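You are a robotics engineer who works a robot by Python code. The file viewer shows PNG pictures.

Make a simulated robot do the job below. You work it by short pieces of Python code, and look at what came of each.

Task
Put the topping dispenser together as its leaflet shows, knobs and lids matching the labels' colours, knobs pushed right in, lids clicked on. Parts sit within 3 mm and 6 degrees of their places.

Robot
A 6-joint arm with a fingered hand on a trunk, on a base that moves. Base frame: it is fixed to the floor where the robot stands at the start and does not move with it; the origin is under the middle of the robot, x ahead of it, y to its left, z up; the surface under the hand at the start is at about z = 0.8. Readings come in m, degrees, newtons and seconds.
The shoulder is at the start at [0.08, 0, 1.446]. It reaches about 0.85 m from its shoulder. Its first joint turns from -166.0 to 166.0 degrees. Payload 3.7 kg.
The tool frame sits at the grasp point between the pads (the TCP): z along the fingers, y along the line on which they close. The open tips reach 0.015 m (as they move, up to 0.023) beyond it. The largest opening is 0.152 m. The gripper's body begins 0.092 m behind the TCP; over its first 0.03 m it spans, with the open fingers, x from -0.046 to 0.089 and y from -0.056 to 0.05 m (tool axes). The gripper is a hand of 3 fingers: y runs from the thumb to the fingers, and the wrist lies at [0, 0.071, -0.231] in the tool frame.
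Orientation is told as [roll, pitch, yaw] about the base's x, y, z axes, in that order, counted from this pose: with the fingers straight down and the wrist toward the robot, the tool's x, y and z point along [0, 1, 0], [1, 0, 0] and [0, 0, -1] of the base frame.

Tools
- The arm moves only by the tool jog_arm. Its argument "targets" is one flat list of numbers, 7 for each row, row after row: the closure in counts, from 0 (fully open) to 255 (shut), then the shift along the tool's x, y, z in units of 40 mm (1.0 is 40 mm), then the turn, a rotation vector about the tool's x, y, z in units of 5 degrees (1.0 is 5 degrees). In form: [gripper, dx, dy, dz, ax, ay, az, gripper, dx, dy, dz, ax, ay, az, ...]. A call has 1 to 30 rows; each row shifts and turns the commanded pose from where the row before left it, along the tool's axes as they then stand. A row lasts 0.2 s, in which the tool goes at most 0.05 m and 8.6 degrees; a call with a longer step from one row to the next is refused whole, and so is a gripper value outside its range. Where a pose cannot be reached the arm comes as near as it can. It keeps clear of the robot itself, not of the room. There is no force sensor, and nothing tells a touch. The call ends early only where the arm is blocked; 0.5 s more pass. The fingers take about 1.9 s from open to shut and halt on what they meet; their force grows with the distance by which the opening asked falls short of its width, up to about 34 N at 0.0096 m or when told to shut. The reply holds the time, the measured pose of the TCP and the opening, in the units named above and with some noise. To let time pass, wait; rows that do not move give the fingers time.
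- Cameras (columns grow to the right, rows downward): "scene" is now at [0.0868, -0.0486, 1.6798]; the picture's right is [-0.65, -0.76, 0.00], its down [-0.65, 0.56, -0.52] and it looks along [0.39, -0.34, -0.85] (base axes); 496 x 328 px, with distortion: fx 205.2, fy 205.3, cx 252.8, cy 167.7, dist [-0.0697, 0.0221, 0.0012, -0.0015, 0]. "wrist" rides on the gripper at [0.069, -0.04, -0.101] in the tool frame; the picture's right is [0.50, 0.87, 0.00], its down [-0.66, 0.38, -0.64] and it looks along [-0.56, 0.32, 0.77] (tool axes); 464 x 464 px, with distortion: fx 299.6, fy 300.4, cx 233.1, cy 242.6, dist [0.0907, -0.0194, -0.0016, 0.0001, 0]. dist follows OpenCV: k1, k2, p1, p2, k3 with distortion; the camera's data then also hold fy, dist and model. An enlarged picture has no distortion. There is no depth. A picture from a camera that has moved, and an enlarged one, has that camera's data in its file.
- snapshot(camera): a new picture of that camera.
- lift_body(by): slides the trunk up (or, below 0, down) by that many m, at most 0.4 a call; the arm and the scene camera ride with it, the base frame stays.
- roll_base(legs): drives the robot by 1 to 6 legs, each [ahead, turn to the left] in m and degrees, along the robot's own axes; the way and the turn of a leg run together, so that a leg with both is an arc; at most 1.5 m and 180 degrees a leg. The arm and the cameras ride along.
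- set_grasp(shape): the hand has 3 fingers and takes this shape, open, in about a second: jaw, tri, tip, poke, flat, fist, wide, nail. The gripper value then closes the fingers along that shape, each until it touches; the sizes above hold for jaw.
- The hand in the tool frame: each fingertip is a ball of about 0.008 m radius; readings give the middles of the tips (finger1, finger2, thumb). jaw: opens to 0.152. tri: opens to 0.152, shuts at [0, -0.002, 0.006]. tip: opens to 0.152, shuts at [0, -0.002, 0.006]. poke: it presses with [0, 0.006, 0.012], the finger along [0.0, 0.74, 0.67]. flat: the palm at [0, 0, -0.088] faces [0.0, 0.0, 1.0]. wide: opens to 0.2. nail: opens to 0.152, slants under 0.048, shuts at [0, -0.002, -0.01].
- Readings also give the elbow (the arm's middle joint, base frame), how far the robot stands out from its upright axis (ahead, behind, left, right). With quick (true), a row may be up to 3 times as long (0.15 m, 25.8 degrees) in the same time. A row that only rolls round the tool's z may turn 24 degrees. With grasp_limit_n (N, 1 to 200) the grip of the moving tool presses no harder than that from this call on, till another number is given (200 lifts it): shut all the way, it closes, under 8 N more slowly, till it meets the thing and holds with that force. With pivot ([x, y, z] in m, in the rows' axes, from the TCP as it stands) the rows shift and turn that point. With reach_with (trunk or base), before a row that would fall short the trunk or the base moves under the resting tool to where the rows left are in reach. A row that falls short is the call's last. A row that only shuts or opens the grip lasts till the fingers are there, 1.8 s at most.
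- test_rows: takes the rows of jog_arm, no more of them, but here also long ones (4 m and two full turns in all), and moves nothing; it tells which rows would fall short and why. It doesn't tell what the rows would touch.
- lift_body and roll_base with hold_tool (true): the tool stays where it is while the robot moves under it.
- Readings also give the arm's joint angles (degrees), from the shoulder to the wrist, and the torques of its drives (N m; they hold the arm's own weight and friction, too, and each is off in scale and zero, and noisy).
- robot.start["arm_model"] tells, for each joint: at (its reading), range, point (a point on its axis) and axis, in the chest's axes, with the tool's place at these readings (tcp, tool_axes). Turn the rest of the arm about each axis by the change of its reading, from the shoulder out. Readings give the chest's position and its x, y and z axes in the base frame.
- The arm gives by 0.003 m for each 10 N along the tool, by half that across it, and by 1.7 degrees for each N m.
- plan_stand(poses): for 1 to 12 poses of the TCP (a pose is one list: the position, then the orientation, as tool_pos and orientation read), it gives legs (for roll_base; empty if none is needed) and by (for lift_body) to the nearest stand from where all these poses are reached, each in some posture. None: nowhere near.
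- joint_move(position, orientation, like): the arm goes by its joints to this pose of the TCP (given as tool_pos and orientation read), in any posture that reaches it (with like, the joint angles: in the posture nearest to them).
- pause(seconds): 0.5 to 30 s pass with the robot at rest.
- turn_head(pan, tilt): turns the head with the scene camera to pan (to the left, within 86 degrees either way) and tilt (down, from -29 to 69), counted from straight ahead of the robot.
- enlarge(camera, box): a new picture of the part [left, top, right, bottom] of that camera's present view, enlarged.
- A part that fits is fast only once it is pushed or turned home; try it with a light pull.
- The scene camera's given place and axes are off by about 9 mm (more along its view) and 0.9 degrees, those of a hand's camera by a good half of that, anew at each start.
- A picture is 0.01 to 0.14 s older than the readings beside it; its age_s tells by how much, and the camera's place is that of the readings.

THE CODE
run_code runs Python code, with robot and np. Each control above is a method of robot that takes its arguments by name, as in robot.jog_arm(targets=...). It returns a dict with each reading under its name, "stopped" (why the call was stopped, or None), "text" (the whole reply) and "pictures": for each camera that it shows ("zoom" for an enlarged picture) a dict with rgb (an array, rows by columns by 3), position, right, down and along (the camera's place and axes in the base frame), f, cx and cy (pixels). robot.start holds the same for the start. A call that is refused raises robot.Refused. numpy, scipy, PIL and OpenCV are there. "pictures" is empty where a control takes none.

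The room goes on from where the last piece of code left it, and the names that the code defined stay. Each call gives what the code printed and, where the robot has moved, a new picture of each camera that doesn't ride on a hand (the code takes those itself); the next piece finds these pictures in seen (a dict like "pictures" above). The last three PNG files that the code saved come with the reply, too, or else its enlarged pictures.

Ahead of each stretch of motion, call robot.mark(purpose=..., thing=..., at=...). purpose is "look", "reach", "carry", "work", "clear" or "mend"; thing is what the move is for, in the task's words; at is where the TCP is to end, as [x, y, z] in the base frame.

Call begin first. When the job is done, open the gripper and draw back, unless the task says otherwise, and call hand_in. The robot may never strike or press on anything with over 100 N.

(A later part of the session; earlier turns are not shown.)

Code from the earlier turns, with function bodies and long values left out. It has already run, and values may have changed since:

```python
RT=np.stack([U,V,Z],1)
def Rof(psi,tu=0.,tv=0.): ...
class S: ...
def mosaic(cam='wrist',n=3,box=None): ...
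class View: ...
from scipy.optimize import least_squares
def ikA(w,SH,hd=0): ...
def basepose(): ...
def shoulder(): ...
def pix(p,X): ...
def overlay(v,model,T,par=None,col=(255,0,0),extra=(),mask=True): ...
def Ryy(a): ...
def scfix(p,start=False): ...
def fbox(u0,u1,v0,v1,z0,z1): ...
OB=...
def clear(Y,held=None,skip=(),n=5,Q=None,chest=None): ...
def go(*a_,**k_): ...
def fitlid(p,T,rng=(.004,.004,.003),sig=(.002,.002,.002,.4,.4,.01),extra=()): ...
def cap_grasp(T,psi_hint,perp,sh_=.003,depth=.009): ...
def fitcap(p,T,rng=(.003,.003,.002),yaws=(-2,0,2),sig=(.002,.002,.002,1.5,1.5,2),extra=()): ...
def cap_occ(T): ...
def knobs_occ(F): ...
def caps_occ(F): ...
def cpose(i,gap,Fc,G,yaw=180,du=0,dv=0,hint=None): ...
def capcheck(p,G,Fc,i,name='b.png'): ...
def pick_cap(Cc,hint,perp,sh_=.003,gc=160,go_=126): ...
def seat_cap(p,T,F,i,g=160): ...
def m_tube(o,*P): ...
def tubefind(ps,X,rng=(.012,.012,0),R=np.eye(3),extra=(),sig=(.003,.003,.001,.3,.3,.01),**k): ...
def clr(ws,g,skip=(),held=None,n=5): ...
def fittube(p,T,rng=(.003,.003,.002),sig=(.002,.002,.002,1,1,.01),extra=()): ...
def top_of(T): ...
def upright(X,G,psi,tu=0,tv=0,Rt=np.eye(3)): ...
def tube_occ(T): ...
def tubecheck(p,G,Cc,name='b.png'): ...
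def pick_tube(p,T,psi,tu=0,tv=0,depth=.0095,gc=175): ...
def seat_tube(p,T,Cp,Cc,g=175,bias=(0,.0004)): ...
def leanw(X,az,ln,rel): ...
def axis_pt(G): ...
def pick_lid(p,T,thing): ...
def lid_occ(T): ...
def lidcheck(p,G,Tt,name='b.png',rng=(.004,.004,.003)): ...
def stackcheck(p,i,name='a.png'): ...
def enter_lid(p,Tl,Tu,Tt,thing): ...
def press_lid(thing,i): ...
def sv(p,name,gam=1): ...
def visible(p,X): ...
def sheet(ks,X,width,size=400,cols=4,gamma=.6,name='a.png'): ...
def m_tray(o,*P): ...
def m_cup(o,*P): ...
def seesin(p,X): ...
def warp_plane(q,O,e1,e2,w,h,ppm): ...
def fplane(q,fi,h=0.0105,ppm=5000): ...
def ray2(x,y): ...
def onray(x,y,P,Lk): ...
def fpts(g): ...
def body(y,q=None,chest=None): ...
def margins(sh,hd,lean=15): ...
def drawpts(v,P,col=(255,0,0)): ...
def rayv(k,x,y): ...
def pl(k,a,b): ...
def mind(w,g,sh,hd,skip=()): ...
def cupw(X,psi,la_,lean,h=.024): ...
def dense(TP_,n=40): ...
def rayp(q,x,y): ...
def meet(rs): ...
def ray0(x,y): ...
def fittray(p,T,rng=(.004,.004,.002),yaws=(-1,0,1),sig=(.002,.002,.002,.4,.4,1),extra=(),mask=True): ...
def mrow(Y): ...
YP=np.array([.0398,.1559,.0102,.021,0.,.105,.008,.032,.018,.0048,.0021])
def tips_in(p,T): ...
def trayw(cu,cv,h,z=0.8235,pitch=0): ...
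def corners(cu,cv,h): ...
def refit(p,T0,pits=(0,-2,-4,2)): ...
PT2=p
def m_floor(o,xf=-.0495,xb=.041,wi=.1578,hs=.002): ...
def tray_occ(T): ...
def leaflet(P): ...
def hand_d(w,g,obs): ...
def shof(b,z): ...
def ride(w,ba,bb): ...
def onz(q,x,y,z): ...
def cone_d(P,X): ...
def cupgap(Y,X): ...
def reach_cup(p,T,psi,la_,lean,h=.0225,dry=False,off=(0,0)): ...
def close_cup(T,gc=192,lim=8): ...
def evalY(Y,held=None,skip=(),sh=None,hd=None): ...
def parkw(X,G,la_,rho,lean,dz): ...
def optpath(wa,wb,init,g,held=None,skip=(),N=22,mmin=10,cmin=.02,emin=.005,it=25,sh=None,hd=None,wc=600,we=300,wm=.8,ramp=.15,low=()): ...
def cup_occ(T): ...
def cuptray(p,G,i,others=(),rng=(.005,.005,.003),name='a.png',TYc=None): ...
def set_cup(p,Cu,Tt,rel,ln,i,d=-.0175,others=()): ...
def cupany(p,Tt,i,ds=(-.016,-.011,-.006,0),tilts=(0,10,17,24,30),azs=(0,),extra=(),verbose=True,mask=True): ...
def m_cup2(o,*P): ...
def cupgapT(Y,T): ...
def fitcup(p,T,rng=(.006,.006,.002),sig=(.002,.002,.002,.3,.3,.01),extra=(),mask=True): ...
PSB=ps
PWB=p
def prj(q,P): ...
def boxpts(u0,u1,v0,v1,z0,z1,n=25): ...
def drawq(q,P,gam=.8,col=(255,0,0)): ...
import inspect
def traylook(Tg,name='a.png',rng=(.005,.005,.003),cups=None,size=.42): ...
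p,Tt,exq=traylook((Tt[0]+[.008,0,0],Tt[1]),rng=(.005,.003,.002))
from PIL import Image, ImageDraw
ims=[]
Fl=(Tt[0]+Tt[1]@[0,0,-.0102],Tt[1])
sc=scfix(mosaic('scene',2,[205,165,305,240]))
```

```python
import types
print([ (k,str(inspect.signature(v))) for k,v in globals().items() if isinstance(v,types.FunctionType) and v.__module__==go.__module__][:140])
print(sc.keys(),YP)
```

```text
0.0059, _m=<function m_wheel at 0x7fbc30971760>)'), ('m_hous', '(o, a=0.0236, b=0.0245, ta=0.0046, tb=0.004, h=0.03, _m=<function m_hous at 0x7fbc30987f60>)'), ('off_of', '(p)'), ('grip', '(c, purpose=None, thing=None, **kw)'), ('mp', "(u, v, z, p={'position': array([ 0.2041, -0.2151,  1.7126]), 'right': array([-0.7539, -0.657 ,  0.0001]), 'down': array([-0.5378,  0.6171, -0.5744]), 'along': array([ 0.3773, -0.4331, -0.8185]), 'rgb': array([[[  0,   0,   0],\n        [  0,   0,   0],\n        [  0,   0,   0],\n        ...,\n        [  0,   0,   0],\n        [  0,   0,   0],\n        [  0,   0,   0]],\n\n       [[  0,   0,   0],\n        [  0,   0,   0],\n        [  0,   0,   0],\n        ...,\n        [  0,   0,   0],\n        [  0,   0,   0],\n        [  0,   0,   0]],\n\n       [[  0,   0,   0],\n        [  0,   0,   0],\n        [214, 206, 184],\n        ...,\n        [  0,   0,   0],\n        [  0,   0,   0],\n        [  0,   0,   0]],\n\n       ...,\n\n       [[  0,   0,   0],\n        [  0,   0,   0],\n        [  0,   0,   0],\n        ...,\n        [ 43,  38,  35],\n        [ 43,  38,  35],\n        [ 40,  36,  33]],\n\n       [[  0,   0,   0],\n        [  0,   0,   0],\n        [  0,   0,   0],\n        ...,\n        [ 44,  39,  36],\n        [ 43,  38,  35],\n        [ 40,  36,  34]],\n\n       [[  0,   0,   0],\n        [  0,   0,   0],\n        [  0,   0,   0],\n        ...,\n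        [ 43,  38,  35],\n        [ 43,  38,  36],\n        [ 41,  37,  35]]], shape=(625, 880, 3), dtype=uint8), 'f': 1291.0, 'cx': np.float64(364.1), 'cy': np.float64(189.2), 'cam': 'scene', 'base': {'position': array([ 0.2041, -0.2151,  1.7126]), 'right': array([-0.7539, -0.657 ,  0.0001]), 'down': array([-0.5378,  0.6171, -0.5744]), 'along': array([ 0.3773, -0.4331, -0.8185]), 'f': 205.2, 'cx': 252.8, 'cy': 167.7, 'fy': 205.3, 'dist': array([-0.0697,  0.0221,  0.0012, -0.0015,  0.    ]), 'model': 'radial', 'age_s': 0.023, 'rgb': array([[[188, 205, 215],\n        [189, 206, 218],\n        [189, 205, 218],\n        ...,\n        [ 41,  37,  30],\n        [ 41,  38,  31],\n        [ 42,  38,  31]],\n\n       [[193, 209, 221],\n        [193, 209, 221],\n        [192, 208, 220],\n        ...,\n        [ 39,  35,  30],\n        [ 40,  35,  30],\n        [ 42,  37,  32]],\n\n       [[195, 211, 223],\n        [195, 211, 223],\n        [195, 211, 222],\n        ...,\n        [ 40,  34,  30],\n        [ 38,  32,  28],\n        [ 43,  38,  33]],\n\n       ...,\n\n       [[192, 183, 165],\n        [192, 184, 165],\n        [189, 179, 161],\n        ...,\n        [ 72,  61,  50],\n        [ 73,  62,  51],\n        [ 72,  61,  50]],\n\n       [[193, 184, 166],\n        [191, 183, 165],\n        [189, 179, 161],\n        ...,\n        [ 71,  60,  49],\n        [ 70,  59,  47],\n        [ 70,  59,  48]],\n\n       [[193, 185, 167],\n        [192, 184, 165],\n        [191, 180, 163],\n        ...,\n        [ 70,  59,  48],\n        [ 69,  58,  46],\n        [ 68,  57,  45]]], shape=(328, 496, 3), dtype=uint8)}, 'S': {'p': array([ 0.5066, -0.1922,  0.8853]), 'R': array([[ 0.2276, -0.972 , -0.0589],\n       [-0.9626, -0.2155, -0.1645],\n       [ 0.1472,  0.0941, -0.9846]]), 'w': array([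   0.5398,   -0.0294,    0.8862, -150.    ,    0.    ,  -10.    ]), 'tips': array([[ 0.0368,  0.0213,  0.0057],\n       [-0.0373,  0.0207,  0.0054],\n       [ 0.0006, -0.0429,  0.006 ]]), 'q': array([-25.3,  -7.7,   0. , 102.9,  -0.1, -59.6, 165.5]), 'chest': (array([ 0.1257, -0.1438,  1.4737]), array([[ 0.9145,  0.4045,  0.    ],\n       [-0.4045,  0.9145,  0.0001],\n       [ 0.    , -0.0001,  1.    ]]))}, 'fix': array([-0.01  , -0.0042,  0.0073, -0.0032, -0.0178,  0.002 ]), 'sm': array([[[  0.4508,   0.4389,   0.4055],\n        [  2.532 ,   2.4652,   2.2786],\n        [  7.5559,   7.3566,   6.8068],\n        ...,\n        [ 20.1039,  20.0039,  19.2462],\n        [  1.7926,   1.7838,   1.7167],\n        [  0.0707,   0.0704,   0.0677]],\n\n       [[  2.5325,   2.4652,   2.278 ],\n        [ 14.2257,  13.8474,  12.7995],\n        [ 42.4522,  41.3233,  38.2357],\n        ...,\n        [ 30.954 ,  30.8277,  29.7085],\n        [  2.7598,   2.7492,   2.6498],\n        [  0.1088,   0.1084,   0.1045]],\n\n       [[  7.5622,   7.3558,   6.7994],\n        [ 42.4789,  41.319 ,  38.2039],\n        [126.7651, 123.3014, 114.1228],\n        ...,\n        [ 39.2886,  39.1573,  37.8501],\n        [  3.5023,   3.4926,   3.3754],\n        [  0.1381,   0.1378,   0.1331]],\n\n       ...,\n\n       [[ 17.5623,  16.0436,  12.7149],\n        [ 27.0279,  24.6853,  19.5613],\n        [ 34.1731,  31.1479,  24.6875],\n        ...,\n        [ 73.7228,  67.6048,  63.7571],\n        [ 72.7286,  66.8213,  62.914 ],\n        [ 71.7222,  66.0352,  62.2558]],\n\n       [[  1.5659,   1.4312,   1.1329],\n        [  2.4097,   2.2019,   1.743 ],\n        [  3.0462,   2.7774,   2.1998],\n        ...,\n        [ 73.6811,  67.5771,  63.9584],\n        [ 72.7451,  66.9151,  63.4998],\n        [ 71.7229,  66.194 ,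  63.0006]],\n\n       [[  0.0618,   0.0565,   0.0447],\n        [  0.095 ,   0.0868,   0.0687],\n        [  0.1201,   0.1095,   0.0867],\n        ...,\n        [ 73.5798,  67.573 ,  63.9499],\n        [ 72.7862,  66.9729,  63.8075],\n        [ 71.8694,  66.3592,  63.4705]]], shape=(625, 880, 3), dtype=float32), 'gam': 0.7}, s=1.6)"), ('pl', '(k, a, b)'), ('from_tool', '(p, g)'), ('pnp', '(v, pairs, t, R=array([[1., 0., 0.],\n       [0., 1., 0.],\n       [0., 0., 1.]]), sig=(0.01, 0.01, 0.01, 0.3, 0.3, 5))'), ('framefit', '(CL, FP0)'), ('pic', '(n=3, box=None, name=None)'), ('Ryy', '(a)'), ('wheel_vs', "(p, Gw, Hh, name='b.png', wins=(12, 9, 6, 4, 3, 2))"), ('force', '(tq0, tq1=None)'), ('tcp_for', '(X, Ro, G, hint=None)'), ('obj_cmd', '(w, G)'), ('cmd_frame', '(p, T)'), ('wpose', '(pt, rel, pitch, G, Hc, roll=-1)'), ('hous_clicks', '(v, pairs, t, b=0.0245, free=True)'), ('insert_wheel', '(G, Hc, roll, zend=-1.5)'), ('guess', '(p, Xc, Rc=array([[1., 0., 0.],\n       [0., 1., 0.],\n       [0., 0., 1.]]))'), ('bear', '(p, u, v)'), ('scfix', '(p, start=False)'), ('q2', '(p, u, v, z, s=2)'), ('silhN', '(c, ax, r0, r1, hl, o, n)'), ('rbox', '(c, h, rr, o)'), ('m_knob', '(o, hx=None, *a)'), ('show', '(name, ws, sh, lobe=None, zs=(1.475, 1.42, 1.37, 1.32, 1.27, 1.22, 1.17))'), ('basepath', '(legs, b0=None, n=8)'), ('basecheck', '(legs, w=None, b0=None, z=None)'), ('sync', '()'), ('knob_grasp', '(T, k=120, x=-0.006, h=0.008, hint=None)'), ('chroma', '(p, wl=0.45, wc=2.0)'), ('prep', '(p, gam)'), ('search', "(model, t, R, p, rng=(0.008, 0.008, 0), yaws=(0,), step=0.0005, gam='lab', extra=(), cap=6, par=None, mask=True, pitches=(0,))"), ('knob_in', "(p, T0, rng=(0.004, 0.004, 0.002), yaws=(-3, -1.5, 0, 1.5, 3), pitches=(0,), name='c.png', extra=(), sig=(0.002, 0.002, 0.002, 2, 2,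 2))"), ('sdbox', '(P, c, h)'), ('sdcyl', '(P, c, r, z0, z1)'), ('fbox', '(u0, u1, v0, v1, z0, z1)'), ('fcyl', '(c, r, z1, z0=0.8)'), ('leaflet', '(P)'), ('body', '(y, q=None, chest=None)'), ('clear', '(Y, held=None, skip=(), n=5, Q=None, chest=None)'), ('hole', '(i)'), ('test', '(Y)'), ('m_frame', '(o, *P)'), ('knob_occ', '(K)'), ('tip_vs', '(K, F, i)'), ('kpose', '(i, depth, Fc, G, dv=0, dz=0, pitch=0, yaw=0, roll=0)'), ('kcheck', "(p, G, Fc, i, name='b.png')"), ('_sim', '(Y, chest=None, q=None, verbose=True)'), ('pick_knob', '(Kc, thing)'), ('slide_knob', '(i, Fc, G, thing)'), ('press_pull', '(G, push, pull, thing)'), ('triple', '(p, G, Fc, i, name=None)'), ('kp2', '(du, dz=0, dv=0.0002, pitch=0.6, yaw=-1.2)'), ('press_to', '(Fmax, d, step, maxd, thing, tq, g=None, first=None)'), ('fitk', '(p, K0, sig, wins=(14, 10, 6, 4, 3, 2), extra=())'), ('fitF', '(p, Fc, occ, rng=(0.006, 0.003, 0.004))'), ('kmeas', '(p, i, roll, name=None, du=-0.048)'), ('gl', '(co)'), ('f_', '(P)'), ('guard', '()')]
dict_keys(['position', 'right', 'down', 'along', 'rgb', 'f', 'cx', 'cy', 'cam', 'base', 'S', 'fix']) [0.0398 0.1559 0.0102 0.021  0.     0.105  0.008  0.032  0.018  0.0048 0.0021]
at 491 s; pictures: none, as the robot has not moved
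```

```python
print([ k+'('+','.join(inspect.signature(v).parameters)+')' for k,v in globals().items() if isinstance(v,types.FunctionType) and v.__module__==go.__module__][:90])
print([m for m in dir(View) if not m.startswith('__')])
```

```text
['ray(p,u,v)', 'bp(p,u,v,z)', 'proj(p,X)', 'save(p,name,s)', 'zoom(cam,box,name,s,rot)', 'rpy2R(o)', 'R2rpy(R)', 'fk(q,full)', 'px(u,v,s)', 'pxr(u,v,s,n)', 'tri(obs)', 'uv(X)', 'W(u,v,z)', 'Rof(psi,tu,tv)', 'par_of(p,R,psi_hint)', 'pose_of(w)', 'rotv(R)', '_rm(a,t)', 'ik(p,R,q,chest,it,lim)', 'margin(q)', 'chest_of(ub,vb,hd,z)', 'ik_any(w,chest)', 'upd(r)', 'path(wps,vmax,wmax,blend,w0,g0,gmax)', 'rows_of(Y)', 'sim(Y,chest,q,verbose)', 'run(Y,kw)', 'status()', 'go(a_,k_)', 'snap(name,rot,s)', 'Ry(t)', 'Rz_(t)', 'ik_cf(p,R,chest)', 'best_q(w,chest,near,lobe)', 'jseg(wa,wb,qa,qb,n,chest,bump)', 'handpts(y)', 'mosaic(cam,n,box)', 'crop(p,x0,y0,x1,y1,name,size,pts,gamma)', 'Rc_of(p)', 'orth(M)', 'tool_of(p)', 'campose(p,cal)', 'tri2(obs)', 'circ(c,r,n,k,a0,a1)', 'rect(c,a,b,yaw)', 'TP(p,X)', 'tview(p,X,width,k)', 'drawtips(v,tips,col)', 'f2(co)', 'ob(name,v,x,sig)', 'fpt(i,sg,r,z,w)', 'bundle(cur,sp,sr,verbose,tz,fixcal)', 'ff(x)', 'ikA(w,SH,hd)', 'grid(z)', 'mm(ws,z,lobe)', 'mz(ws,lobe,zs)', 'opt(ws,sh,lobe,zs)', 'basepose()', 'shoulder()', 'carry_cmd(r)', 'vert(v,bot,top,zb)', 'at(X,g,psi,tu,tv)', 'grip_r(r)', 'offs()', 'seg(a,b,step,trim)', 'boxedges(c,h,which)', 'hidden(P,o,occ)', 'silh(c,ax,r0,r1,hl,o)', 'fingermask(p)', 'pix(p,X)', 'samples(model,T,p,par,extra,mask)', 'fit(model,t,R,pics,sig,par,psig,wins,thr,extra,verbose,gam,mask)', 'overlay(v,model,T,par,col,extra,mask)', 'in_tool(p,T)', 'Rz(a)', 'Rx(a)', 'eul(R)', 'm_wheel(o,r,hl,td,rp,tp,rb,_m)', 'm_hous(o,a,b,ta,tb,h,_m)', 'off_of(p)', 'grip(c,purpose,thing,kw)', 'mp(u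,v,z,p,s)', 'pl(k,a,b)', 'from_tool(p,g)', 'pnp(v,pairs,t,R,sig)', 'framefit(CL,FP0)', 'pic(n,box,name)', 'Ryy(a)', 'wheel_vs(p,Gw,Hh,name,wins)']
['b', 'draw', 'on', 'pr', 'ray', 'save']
at 491 s; pictures: none, as the robot has not moved
```

```python
import cv2
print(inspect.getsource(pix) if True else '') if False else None
def profu(p,z,vs,us):
    P=np.array([[u,v,z] for u in us for v in vs]);q=np.array(pix(p,P))
    if q.shape[0]==2: q=q.T
    im=p['rgb'].astype(np.float32).mean(2)
    from scipy.ndimage import map_coordinates
    return map_coordinates(im,[q[:,1],q[:,0]],order=1).reshape(len(us),len(vs)).mean(1)
us=np.arange(.620,.665,.0005)
sL=scfix(mosaic('scene',1,[218,200,258,226]));sR=scfix(mosaic('scene',1,[255,175,295,201]))
import matplotlib
matplotlib.use('Agg');import matplotlib.pyplot as plt
fig,ax=plt.subplots(3,1,figsize=(12,10))
for z,a in zip((.8062,.8165),ax):
    a.plot(us,profu(sc,z,np.arange(-.252,-.232,.001),us),label='left');a.plot(us,profu(sc,z,np.arange(-.47,-.44,.001),us),label='midright');a.plot(us,profu(sc,z,np.arange(-.53,-.51,.001),us),label='right');a.legend();a.grid();a.set_title(z);a.set_xticks(np.arange(.62,.666,.002))
ax[2].plot(us,profu(p,.8062,np.arange(-.47,-.44,.001),us),label='wrist floor');ax[2].plot(us,profu(p,.8165,np.arange(-.47,-.44,.001),us),label='wrist top');ax[2].plot(us,profu(p,.8062,np.arange(-.33,-.31,.001),us),label='wrist floor L');ax[2].plot(us,profu(p,.8165,np.arange(-.33,-.31,.001),us),label='wrist top L');ax[2].grid();ax[2].legend();ax[2].set_xticks(np.arange(.62,.666,.002))
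plt.tight_layout();plt.savefig('a.png')
```

```text
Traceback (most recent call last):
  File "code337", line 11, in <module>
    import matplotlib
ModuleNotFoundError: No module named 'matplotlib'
at 491 s; pictures: 2245_zoom.png, 2247_zoom.png
```

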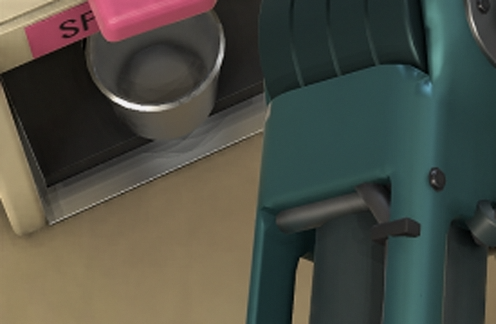

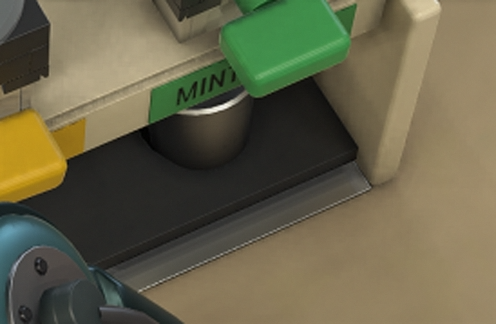

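```python
def plotl(curves,us,name,W_=1400,H_=260):
    im=Image.new('RGB',(W_,H_*len(curves)),'white');d=ImageDraw.Draw(im)
    for k,(title,cs) in enumerate(curves):
        for u in np.arange(np.ceil(us[0]/.002)*.002,us[-1],.002):
            x=(u-us[0])/(us[-1]-us[0])*W_;d.line([(x,k*H_),(x,k*H_+H_-14)],fill=(220,220,220));d.text((x-12,k*H_+H_-13),'%.0f'%(u*1e3),fill='black')
        for c,col in zip(cs,('red','blue','green','orange')):
            c=(c-c.min())/(np.ptp(c)+1e-9);d.line([((u-us[0])/(us[-1]-us[0])*W_,k*H_+H_-20-y*(H_-30)) for u,y in zip(us,c)],fill=col,width=2)
        d.text((5,k*H_+3),title,fill='black')
    im.save(name)
us=np.arange(.620,.665,.00025)
vL=np.arange(-.250,-.235,.001);vR=np.arange(-.53,-.47,.002)
plotl([('scene z=floor',[np.log(profu(sL,.8062,vL,us)),np.log(profu(sR,.8062,vR,us))]),('scene z=top',[np.log(profu(sL,.8165,vL,us)),np.log(profu(sR,.8165,np.arange(-.53,-.515,.001),us))]),
('wrist z=floor',[profu(p,.8062,np.arange(-.34,-.32,.001),us),profu(p,.8062,np.arange(-.45,-.43,.001),us)]),('wrist z=top',[profu(p,.8165,np.arange(-.34,-.32,.001),us),profu(p,.8165,np.arange(-.45,-.43,.001),us)])],us,'a.png')
```

```text
at 491 s; pictures: a.png
```

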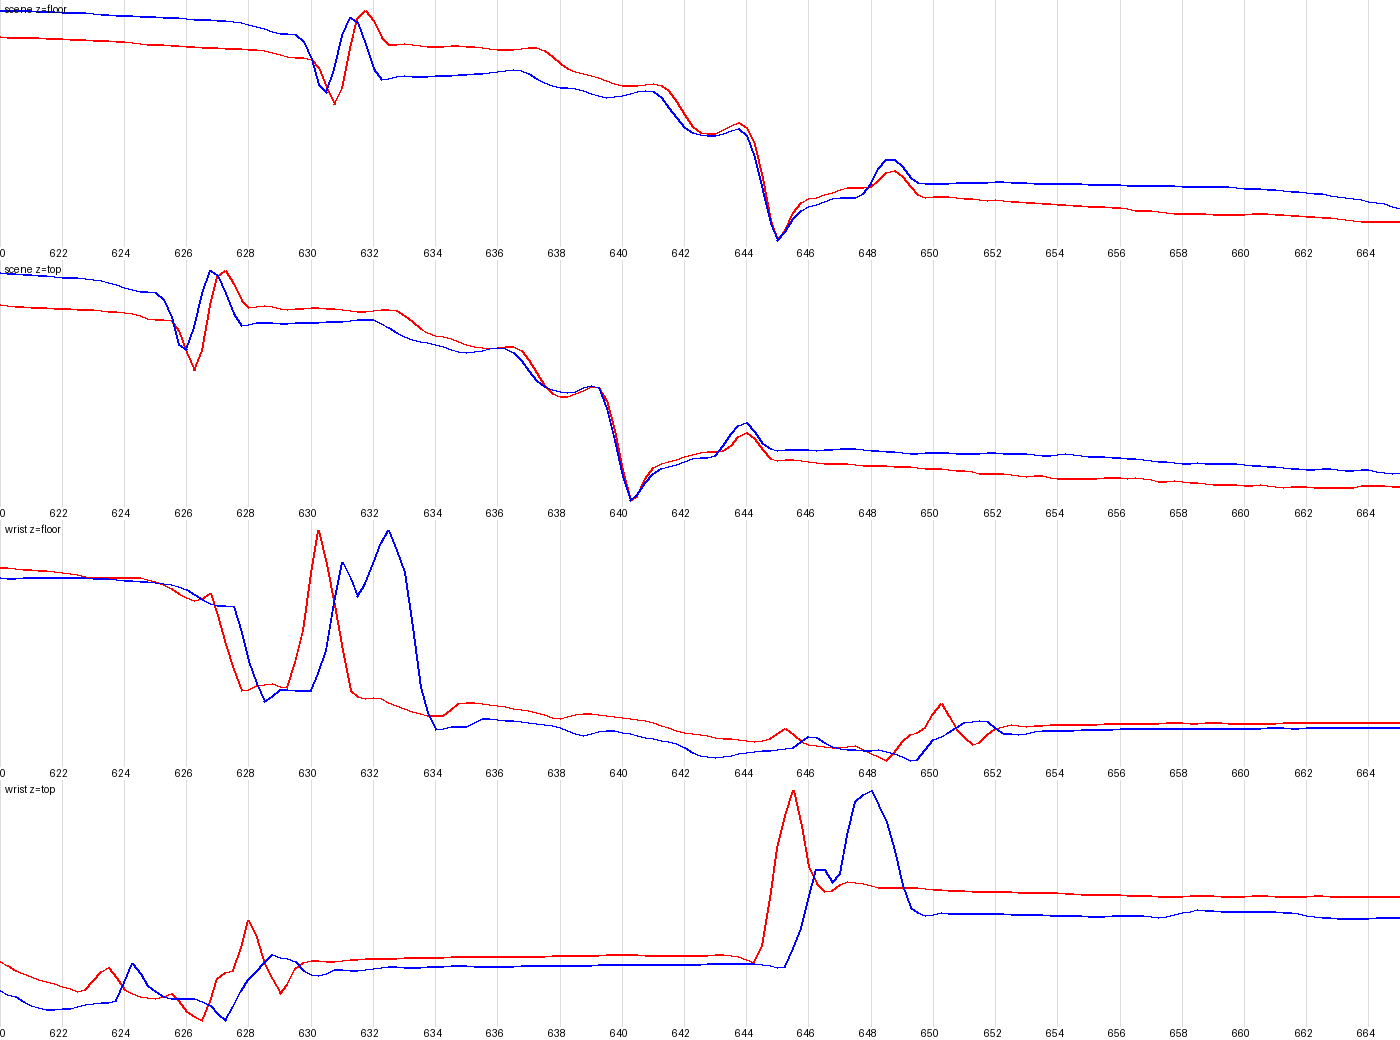

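```python
import os
for k in ['PW','PS','PW2','pz','PT1','PT2','PSB','PWB','M116','M117','M118']:
    q_=globals()[k];print(k,q_['cam'],q_['rgb'].shape,np.round(q_['S']['w'],3))
sv(PWB,'a.png',.6);sv(PT2,'b.png',.6);sv(PSB,'c.png',.7)
```

```text
PW wrist (850, 855, 3) [  0.679  -0.485   1.091 129.      1.089  -1.353]
PS scene (922, 1394, 3) [  0.515   0.029   1.123 185.132   1.728   0.169]
PW2 wrist (1255, 1269, 3) [  0.515   0.029   1.123 185.132   1.728   0.169]
pz scene (940, 1004, 3) [  0.515   0.029   1.123 185.132   1.728   0.169]
PT1 wrist (1255, 1269, 3) [  0.549  -0.246   0.852 -49.8     7.     -1.5  ]
PT2 wrist (1255, 1269, 3) [  0.5    -0.382   0.822 120.     -0.      0.   ]
PSB scene (619, 855, 3) [  0.776   0.145   0.891 134.842  22.018   5.952]
PWB wrist (1255, 1269, 3) [  0.776   0.145   0.891 134.842  22.018   5.952]
M116 wrist (1740, 1751, 3) [  0.682  -0.381   1.104 146.     -0.042  -0.99 ]
M117 wrist (1740, 1751, 3) [  0.681  -0.38    1.095 146.     -0.194  -0.487]
M118 wrist (1318, 1320, 3) [  0.681  -0.38    1.098 146.     -0.194  -0.487]
a.png (1255, 1269, 3) wrist [0.719 0.06  0.97 ]
b.png (1255, 1269, 3) wrist [ 0.461 -0.451  0.928]
c.png (619, 855, 3) scene [ 0.481 -0.198  1.573]
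at 491 s; pictures: a.png, b.png, c.png
```

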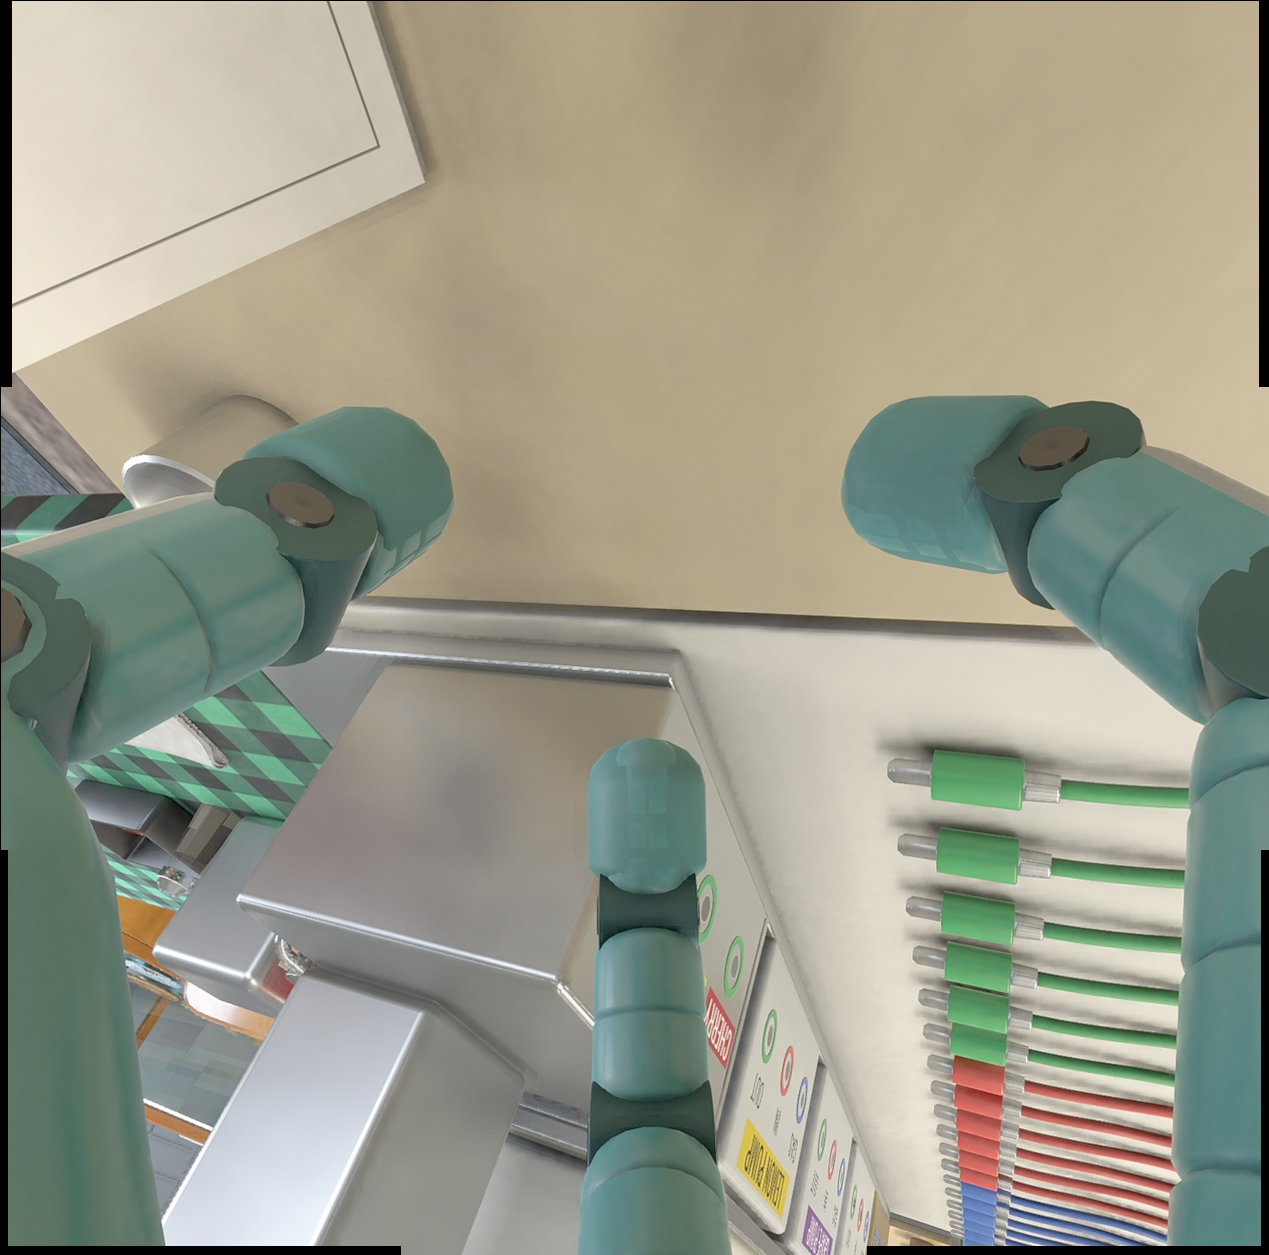

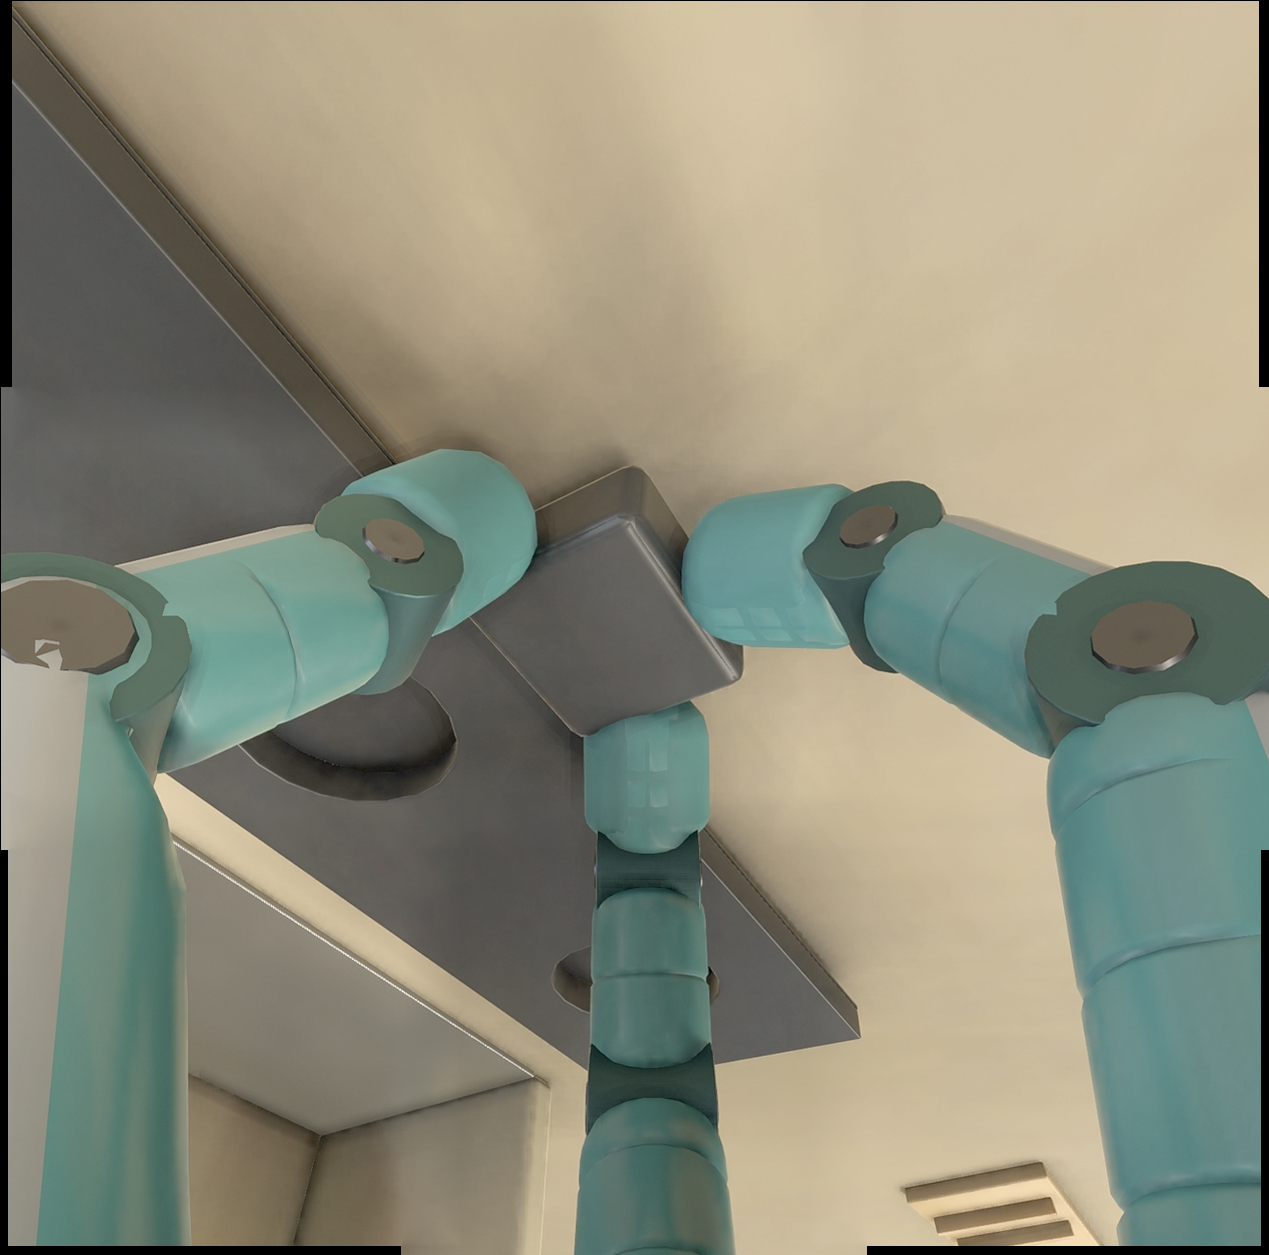

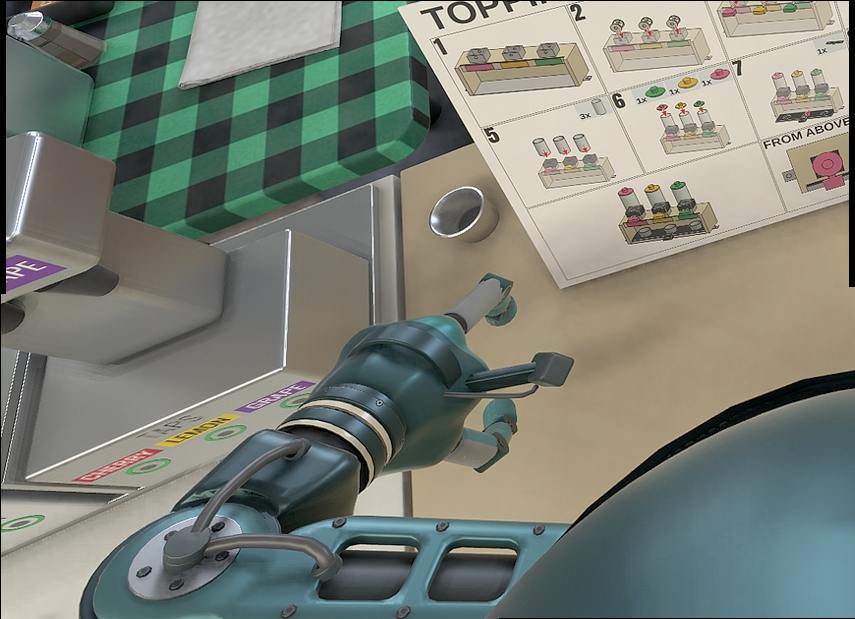

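```python
def onz(p,x,y,z):
    f=lambda X:np.ravel(pix(p,np.array([[X[0],X[1],z]])))-[x,y]
    return least_squares(f,[.66,-.3]).x
for z in (.8052,.8062,.8072):
    a=onz(PT2,320,1135,z);b=onz(PT2,535,1077.5,z);c=onz(PT2,175,843,z);d_=onz(PT2,190,1075,z);print(z,a.round(4),b.round(4),c.round(4),d_.round(4),(a-b).round(4),(d_-c).round(4))
z_=robot.enlarge(camera='scene',box=[165,160,235,206])['pictures']['zoom']['rgb'].astype(float)
for _ in range(5): z_+=robot.enlarge(camera='scene',box=[165,160,235,206])['pictures']['zoom']['rgb']
Image.fromarray((z_/6).astype(np.uint8)).resize((z_.shape[1]*3,z_.shape[0]*3),Image.BICUBIC).save('a.png')
```

```text
0.8052 [ 0.7237 -0.225 ] [ 0.6319 -0.2241] [ 0.6328 -0.366 ] [ 0.7247 -0.2818] [ 0.0918 -0.0009] [0.0919 0.0842]
0.8062 [ 0.7215 -0.2269] [ 0.6304 -0.226 ] [ 0.6314 -0.3667] [ 0.7225 -0.2832] [ 0.0911 -0.0009] [0.0911 0.0835]
0.8072 [ 0.7193 -0.2287] [ 0.629  -0.2279] [ 0.63   -0.3674] [ 0.7203 -0.2846] [ 0.0903 -0.0009] [0.0904 0.0828]
at 491 s; pictures: a.png
```

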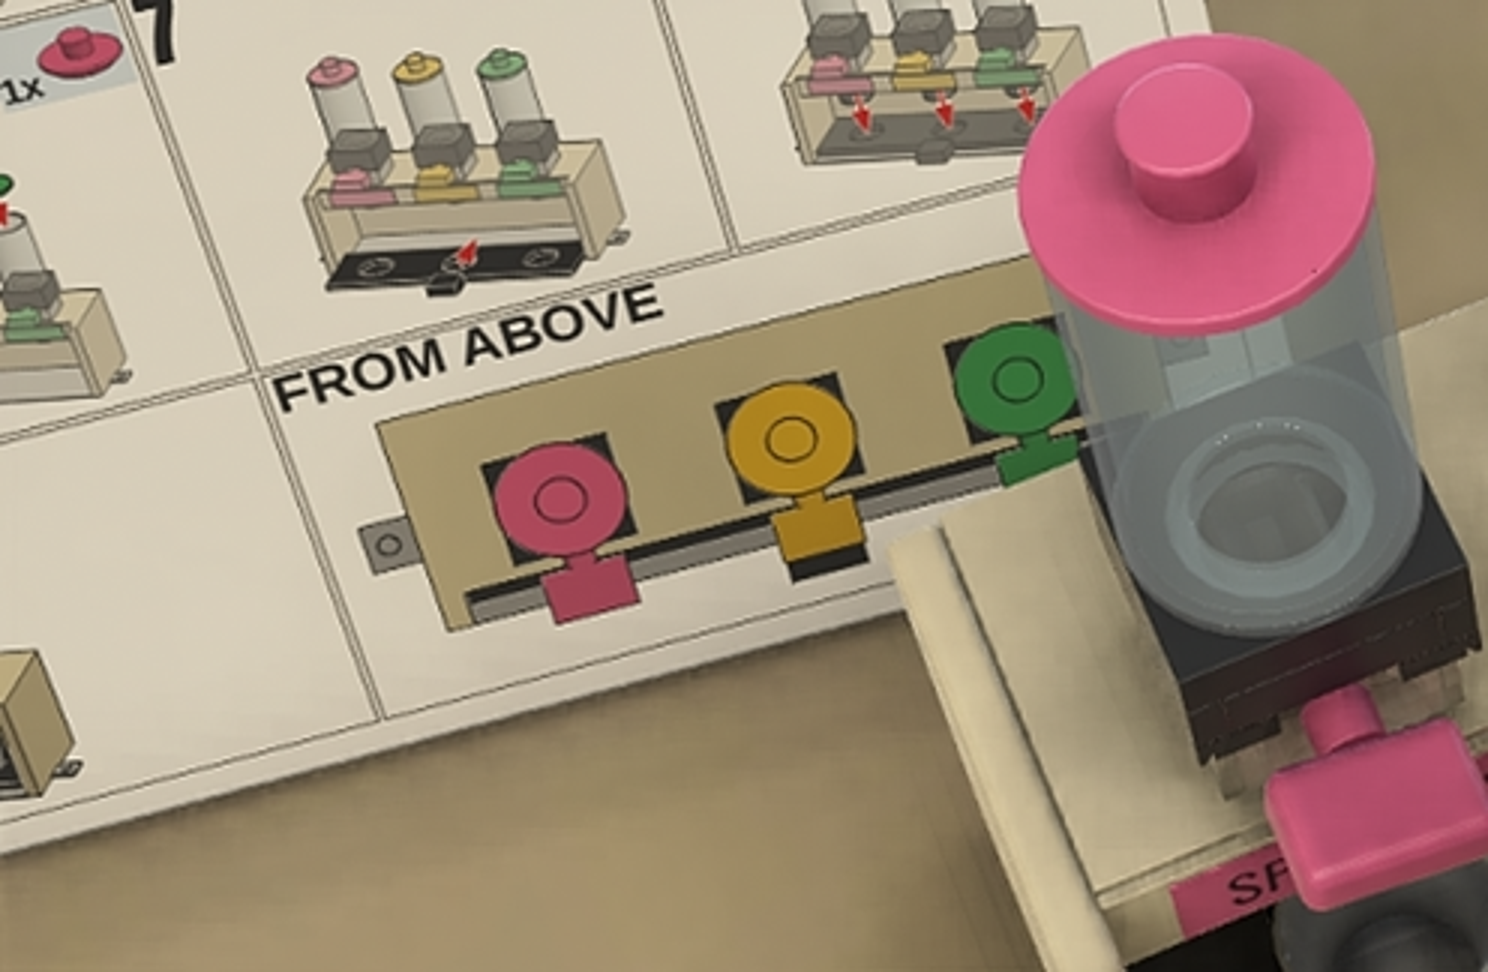

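```python
box=[180,174,214,196]
z_=np.mean([robot.enlarge(camera='scene',box=box)['pictures']['zoom']['rgb'].astype(float) for _ in range(8)],axis=0)
print(z_.shape);LZ=z_
Image.fromarray(z_.astype(np.uint8)).resize((z_.shape[1]*3,z_.shape[0]*3),Image.BICUBIC).save('a.png')
```

```text
(324, 496, 3)
at 491 s; pictures: a.png
```

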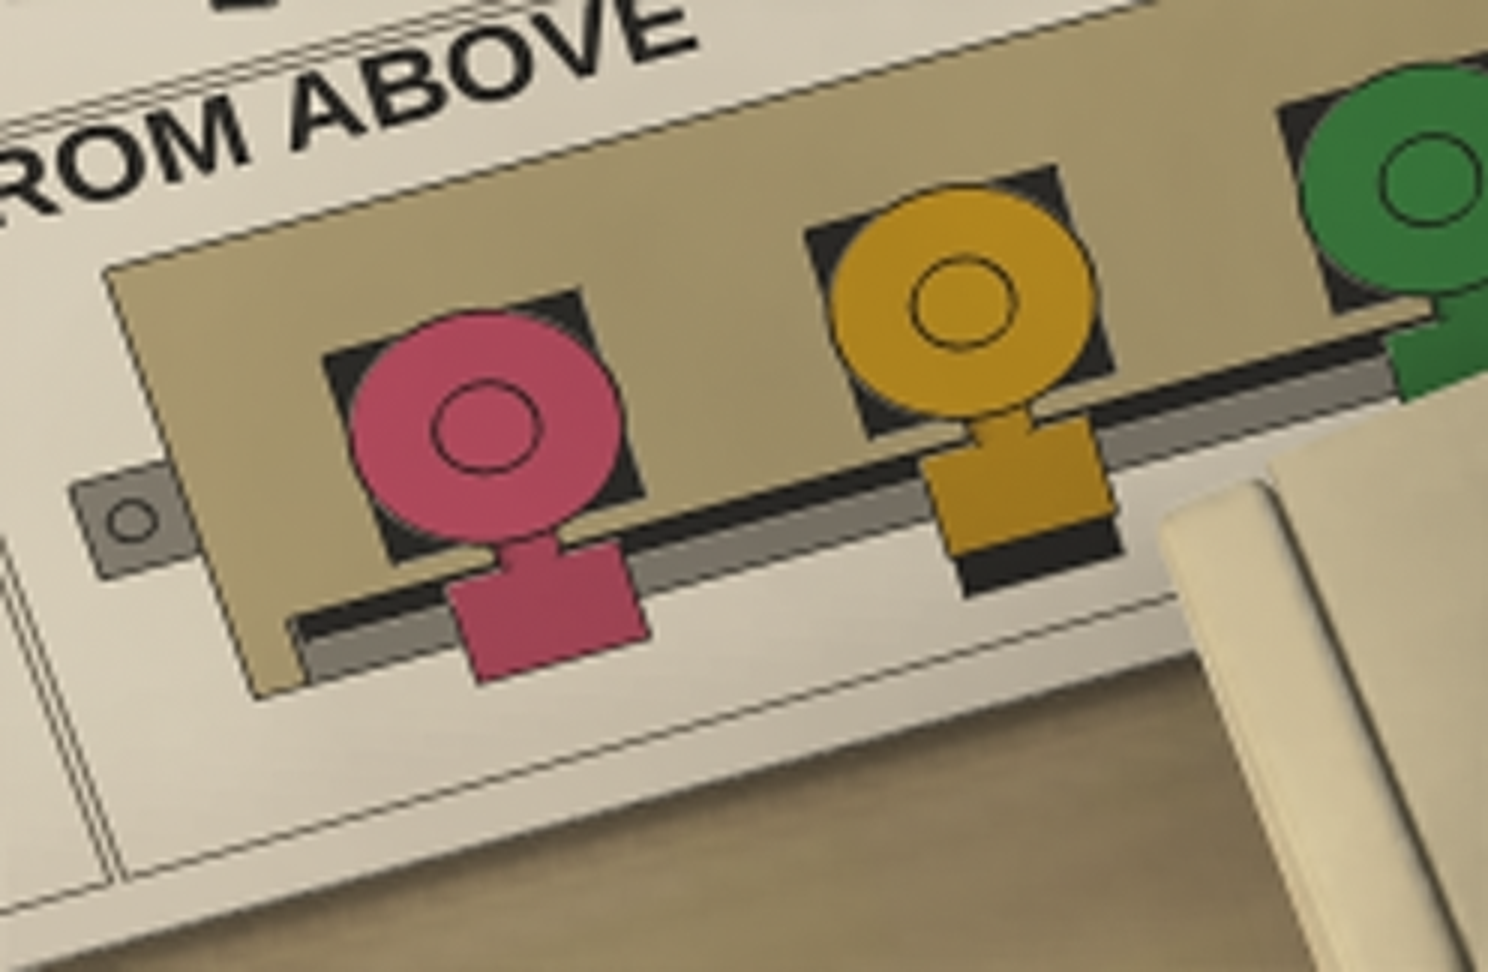

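```python
from scipy.ndimage import map_coordinates
src=np.float32([[104,271],[257,699],[486,427],[963,303],[1431,181],[324,355],[579,288],[806,231],[1056,165]])/3
# model: x lateral mm (0 mid), y mm forward from the housing axis
def homog(P,w):
    Hm=np.r_[P,1].reshape(3,3);q=np.c_[w,np.ones(len(w))]@Hm.T;return q[:,:2]/q[:,2:]
def mod(x): return np.array([[-x[0],-x[1]],[-x[0],x[2]],[-105,0],[0,0],[105,0],[-105-x[3],-x[4]],[-105+x[3],-x[4]],[-x[3],-x[4]],[x[3],-x[4]]])
def res(x): return np.r_[(homog(x[:8],mod(x[8:]))-src).ravel(),(x[9]+x[10]-110)*10]
s_=least_squares(res,np.r_[1.5,.45,321,-.39,1.3,101,0,0,169,60,50,27,26],x_scale=np.r_[1,1,100,1,1,100,1e-4,1e-4,1,1,1,1,1]);print(s_.x[8:].round(1),np.abs(s_.fun).max())
ys=np.arange(-70,85,.25);g_=LZ.mean(2)
def prof(xs):
    P=homog(s_.x[:8],np.array([[x,y] for y in ys for x in xs]));return map_coordinates(g_,[P[:,1]-1/3,P[:,0]-1/3],order=3).reshape(len(ys),-1).mean(1)
for nm,xs in [('gap L',np.arange(-72,-33,1.)),('gap R',np.arange(33,72,1.)),('mid',np.arange(-3,3,.5))]:
    c=prof(xs);g=np.gradient(c)
    mins=[(float(ys[i]),int(c[i])) for i in range(2,len(c)-2) if c[i]<c[i-1] and c[i]<=c[i+1] and min(c[max(0,i-8):i].max(),c[i:i+8].max())-c[i]>4]
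    ed=[(float(ys[i]),round(float(g[i]),1)) for i in range(2,len(c)-2) if abs(g[i])>abs(g[i-1]) and abs(g[i])>=abs(g[i+1]) and abs(g[i])>5]
    print(nm,'lines',mins,'\n   edges',ed)
```

```text
[170.1  59.3  50.7  27.7  26.9] 0.2851311543463879
gap L lines [(-59.5, 95), (34.25, 32), (38.0, 34), (49.5, 84)] 
   edges [(-60.5, -18.0), (-58.75, 9.6), (32.5, -14.6), (39.5, 12.3), (48.75, -6.1), (50.75, 16.8)]
gap R lines [(-59.75, 60), (34.0, 32), (37.75, 33), (49.25, 81)] 
   edges [(-62.5, 5.9), (-60.25, -7.0), (-58.75, 9.7), (-58.0, 5.8), (32.5, -14.4), (39.25, 12.2), (48.5, -5.9), (50.5, 16.0)]
mid lines [(-59.5, 94), (-28.5, 65), (-10.75, 61), (10.75, 58), (28.5, 56), (61.75, 33), (70.0, 30)] 
   edges [(-60.5, -18.3), (-58.75, 10.0), (-29.5, -13.2), (-27.75, 9.9), (-11.75, -9.6), (-9.75, 10.0), (9.75, -10.1), (11.5, 9.8), (27.5, -10.4), (29.5, 9.4), (60.25, -10.1), (71.75, 18.8), (84.25, -10.8)]
at 491 s; pictures: none, as the robot has not moved
```

```python
TH_=(np.array([.6837,-.3822,.8165]),np.eye(3))   # tray at home, world frame
for k in ('c0','c1','c2','p0','p2'): OB.pop(k,None)
OB['tray']=fbox(.6437,.7237,-.5382,-.2262,.80,.8165);OB['handle']=fbox(.6117,.6437,-.4002,-.3642,.80,.8213)
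print(np.round(fpts(0),4))
TIP=np.array([-.0944,.0547,-.009])
def tipw(X,psi=60,tu=-2,tv=0):
    R=RT.T@Rof(psi,tu,tv);return np.r_[np.array(X)-R@TIP,psi,tu,tv]
def cupT(i,d,th):
    zc=-.008+.0191*np.sin(np.radians(th));return (TH_[0]+[d,.105*(1-i),zc],Ryy(th))
for i in (1,2,0):
  for psi,tu,tv in [(60,-2,0),(60,2,0),(60,5,0)]:
    w_=tipw(TH_[0]+[-.027,.105*(1-i),.0105],psi,tu,tv);Y=np.array([np.r_[w_,0]])
    print(i,psi,tu,tv,np.round(w_[:3],4),'margin',int(ikA(w_,shoulder()[None],basepose()[2])[1][0]),'gap tilted',cupgapT(Y,cupT(i,-.0023,12.1)),'seated',cupgapT(Y,cupT(i,0,0)));clear(Y,skip=('tray',),n=5)
```

```text
[[ 0.1092 -0.0087]
 [ 0.096  -0.0336]
 [ 0.0763 -0.0626]
 [ 0.041  -0.096 ]]
1 60 -2 0 [ 0.5473 -0.3824  0.8218] margin 18 gap tilted [-0.6] seated [-2.4]
clear: ['handle/finger 6@0', 'table/finger 13@0', 'top/finger 14@0', 'k1/palm 18@0', 't0/wrist 20@0']
1 60 2 0 [ 0.548  -0.3824  0.8142] margin 21 gap tilted [-0.6] seated [-2.4]
clear: ['handle/finger 6@0', 'table/finger 7@0', 'top/finger 19@0', 'k1/palm 26@0', 'k1/finger 29@0']
1 60 5 0 [ 0.5488 -0.3824  0.8085] margin 24 gap tilted [-0.6] seated [-2.4]
clear: ['table/finger -1@0', 'handle/finger 6@0', 'top/finger 22@0', 'k1/palm 32@0', 'k1/finger 34@0']
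2 60 -2 0 [ 0.5473 -0.4874  0.8218] margin 31 gap tilted [-0.6] seated [-2.4]
clear: ['table/finger 13@0', 'top/finger 14@0', 'k2/palm 18@0', 't1/wrist 19@0', 'k2/finger 23@0']
2 60 2 0 [ 0.548  -0.4874  0.8142] margin 34 gap tilted [-0.6] seated [-2.4]
clear: ['table/finger 7@0', 'top/finger 19@0', 'k2/palm 26@0', 'k2/finger 29@0', 'k2/wrist 32@0']
2 60 5 0 [ 0.5488 -0.4874  0.8085] margin 36 gap tilted [-0.6] seated [-2.4]
clear: ['table/finger -1@0', 'top/finger 22@0', 'k2/palm 32@0', 'k2/finger 34@0', 'k2/wrist 37@0']
0 60 -2 0 [ 0.5473 -0.2774  0.8218] margin 6 gap tilted [-0.6] seated [-2.4]
clear: ['table/finger 13@0', 'top/finger 14@0', 'k0/palm 18@0', 'k0/finger 23@0', 'k0/wrist 26@0']
0 60 2 0 [ 0.548  -0.2774  0.8142] margin 10 gap tilted [-0.6] seated [-2.4]
clear: ['table/finger 7@0', 'top/finger 19@0', 'k0/palm 26@0', 'k0/finger 29@0', 'k0/wrist 32@0']
0 60 5 0 [ 0.5488 -0.2774  0.8085] margin 13 gap tilted [-0.6] seated [-2.4]
clear: ['table/finger -1@0', 'top/finger 22@0', 'k0/palm 32@0', 'k0/finger 34@0', 'k0/wrist 37@0']
at 491 s; pictures: none, as the robot has not moved
```

```python
def tipc(w): return w[:3]+RT.T@Rof(*w[3:])@TIP
X0=tipc(S.w)-tips_in(p,Tt)[1]/1e3     # tray origin in the frame of the commands
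print(X0)
wp=[np.r_[tipw(X0+[-.087,0,.004],60,-1.5),0,.006],np.r_[tipw(X0+[-.084,0,.019],60,0),0,.01],np.r_[tipw(X0+[-.050,0,.0165],60,2),0,.01]]
Y=go(wp,'reach','cup',dry=True,blend=.5);print(np.array([(tipc(y[:6])-X0)*1e3 for y in Y]).round(1))
r=go(wp,'reach','cup',blend=.5)
TC=(X0,np.eye(3))
p,Tt,exq=traylook(TC,rng=(.005,.004,.003))
sv(p,'b.png',.6)
```

```text
[ 0.6907 -0.3838  0.8153]
rows 7 ikerr 0.0000 margins [135.  71.  55. 123.  20.  78.] maxstep [1. 1. 2. 0. 1. 1.] elbow minz 1.06 qend [ 27.   8.  86. -39. -94. -90.]
elbow x min 0.134
[[-81.3  -0.2  -1. ]
 [-83.7  -0.1   1.1]
 [-86.1  -0.    7.9]
 [-82.7   0.   17.6]
 [-73.9   0.   18.3]
 [-64.3   0.   17.6]
 [-54.7   0.   16.8]
 [-50.    0.   16.5]]
rows 7 ikerr 0.0000 margins [135.  71.  55. 123.  20.  78.] maxstep [1. 1. 2. 0. 1. 1.] elbow minz 1.06 qend [ 27.   8.  86. -39. -94. -90.]
elbow x min 0.134
cmd [ 0.532  -0.3839  0.819  60.      2.      0.    ] meas-cmd mm/deg [-3.4  4.3 -0.8  0.  -0.3  0.1] width 0.1993 q [ 26.7   7.7  86.9 -39.3 -94.  -90.2] 
tips [[0.0939, 0.054, -0.009], [-0.0943, 0.0538, -0.0089], [-0.0004, -0.1089, -0.0113]] chest [ 0.1713 -0.1602  1.3975] tq [0.29, 6.84, 1.46, 6.65, -0.66, 0.32, 0.0] out [0.479, 0.268, 0.304, 0.324]
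fit [ 0.6855 -0.3838  0.8152] shift mm [ 1.6 -0.4 -0.9] turn [-0.2 -0.3 -0.1] +- [0.3 0.1 0.1 0.  0.1 0.1]  n 341/461 med 0.40
tips [[-213.2, 95.3, 10.6], [-50.3, 1.2, 15.0], [-212.8, -93.0, 12.2]] yaw -0.11 pitch -0.14
b.png (1255, 1269, 3) wrist [ 0.445 -0.382  0.917]
at 493 s; pictures: scene, a.png, b.png
```

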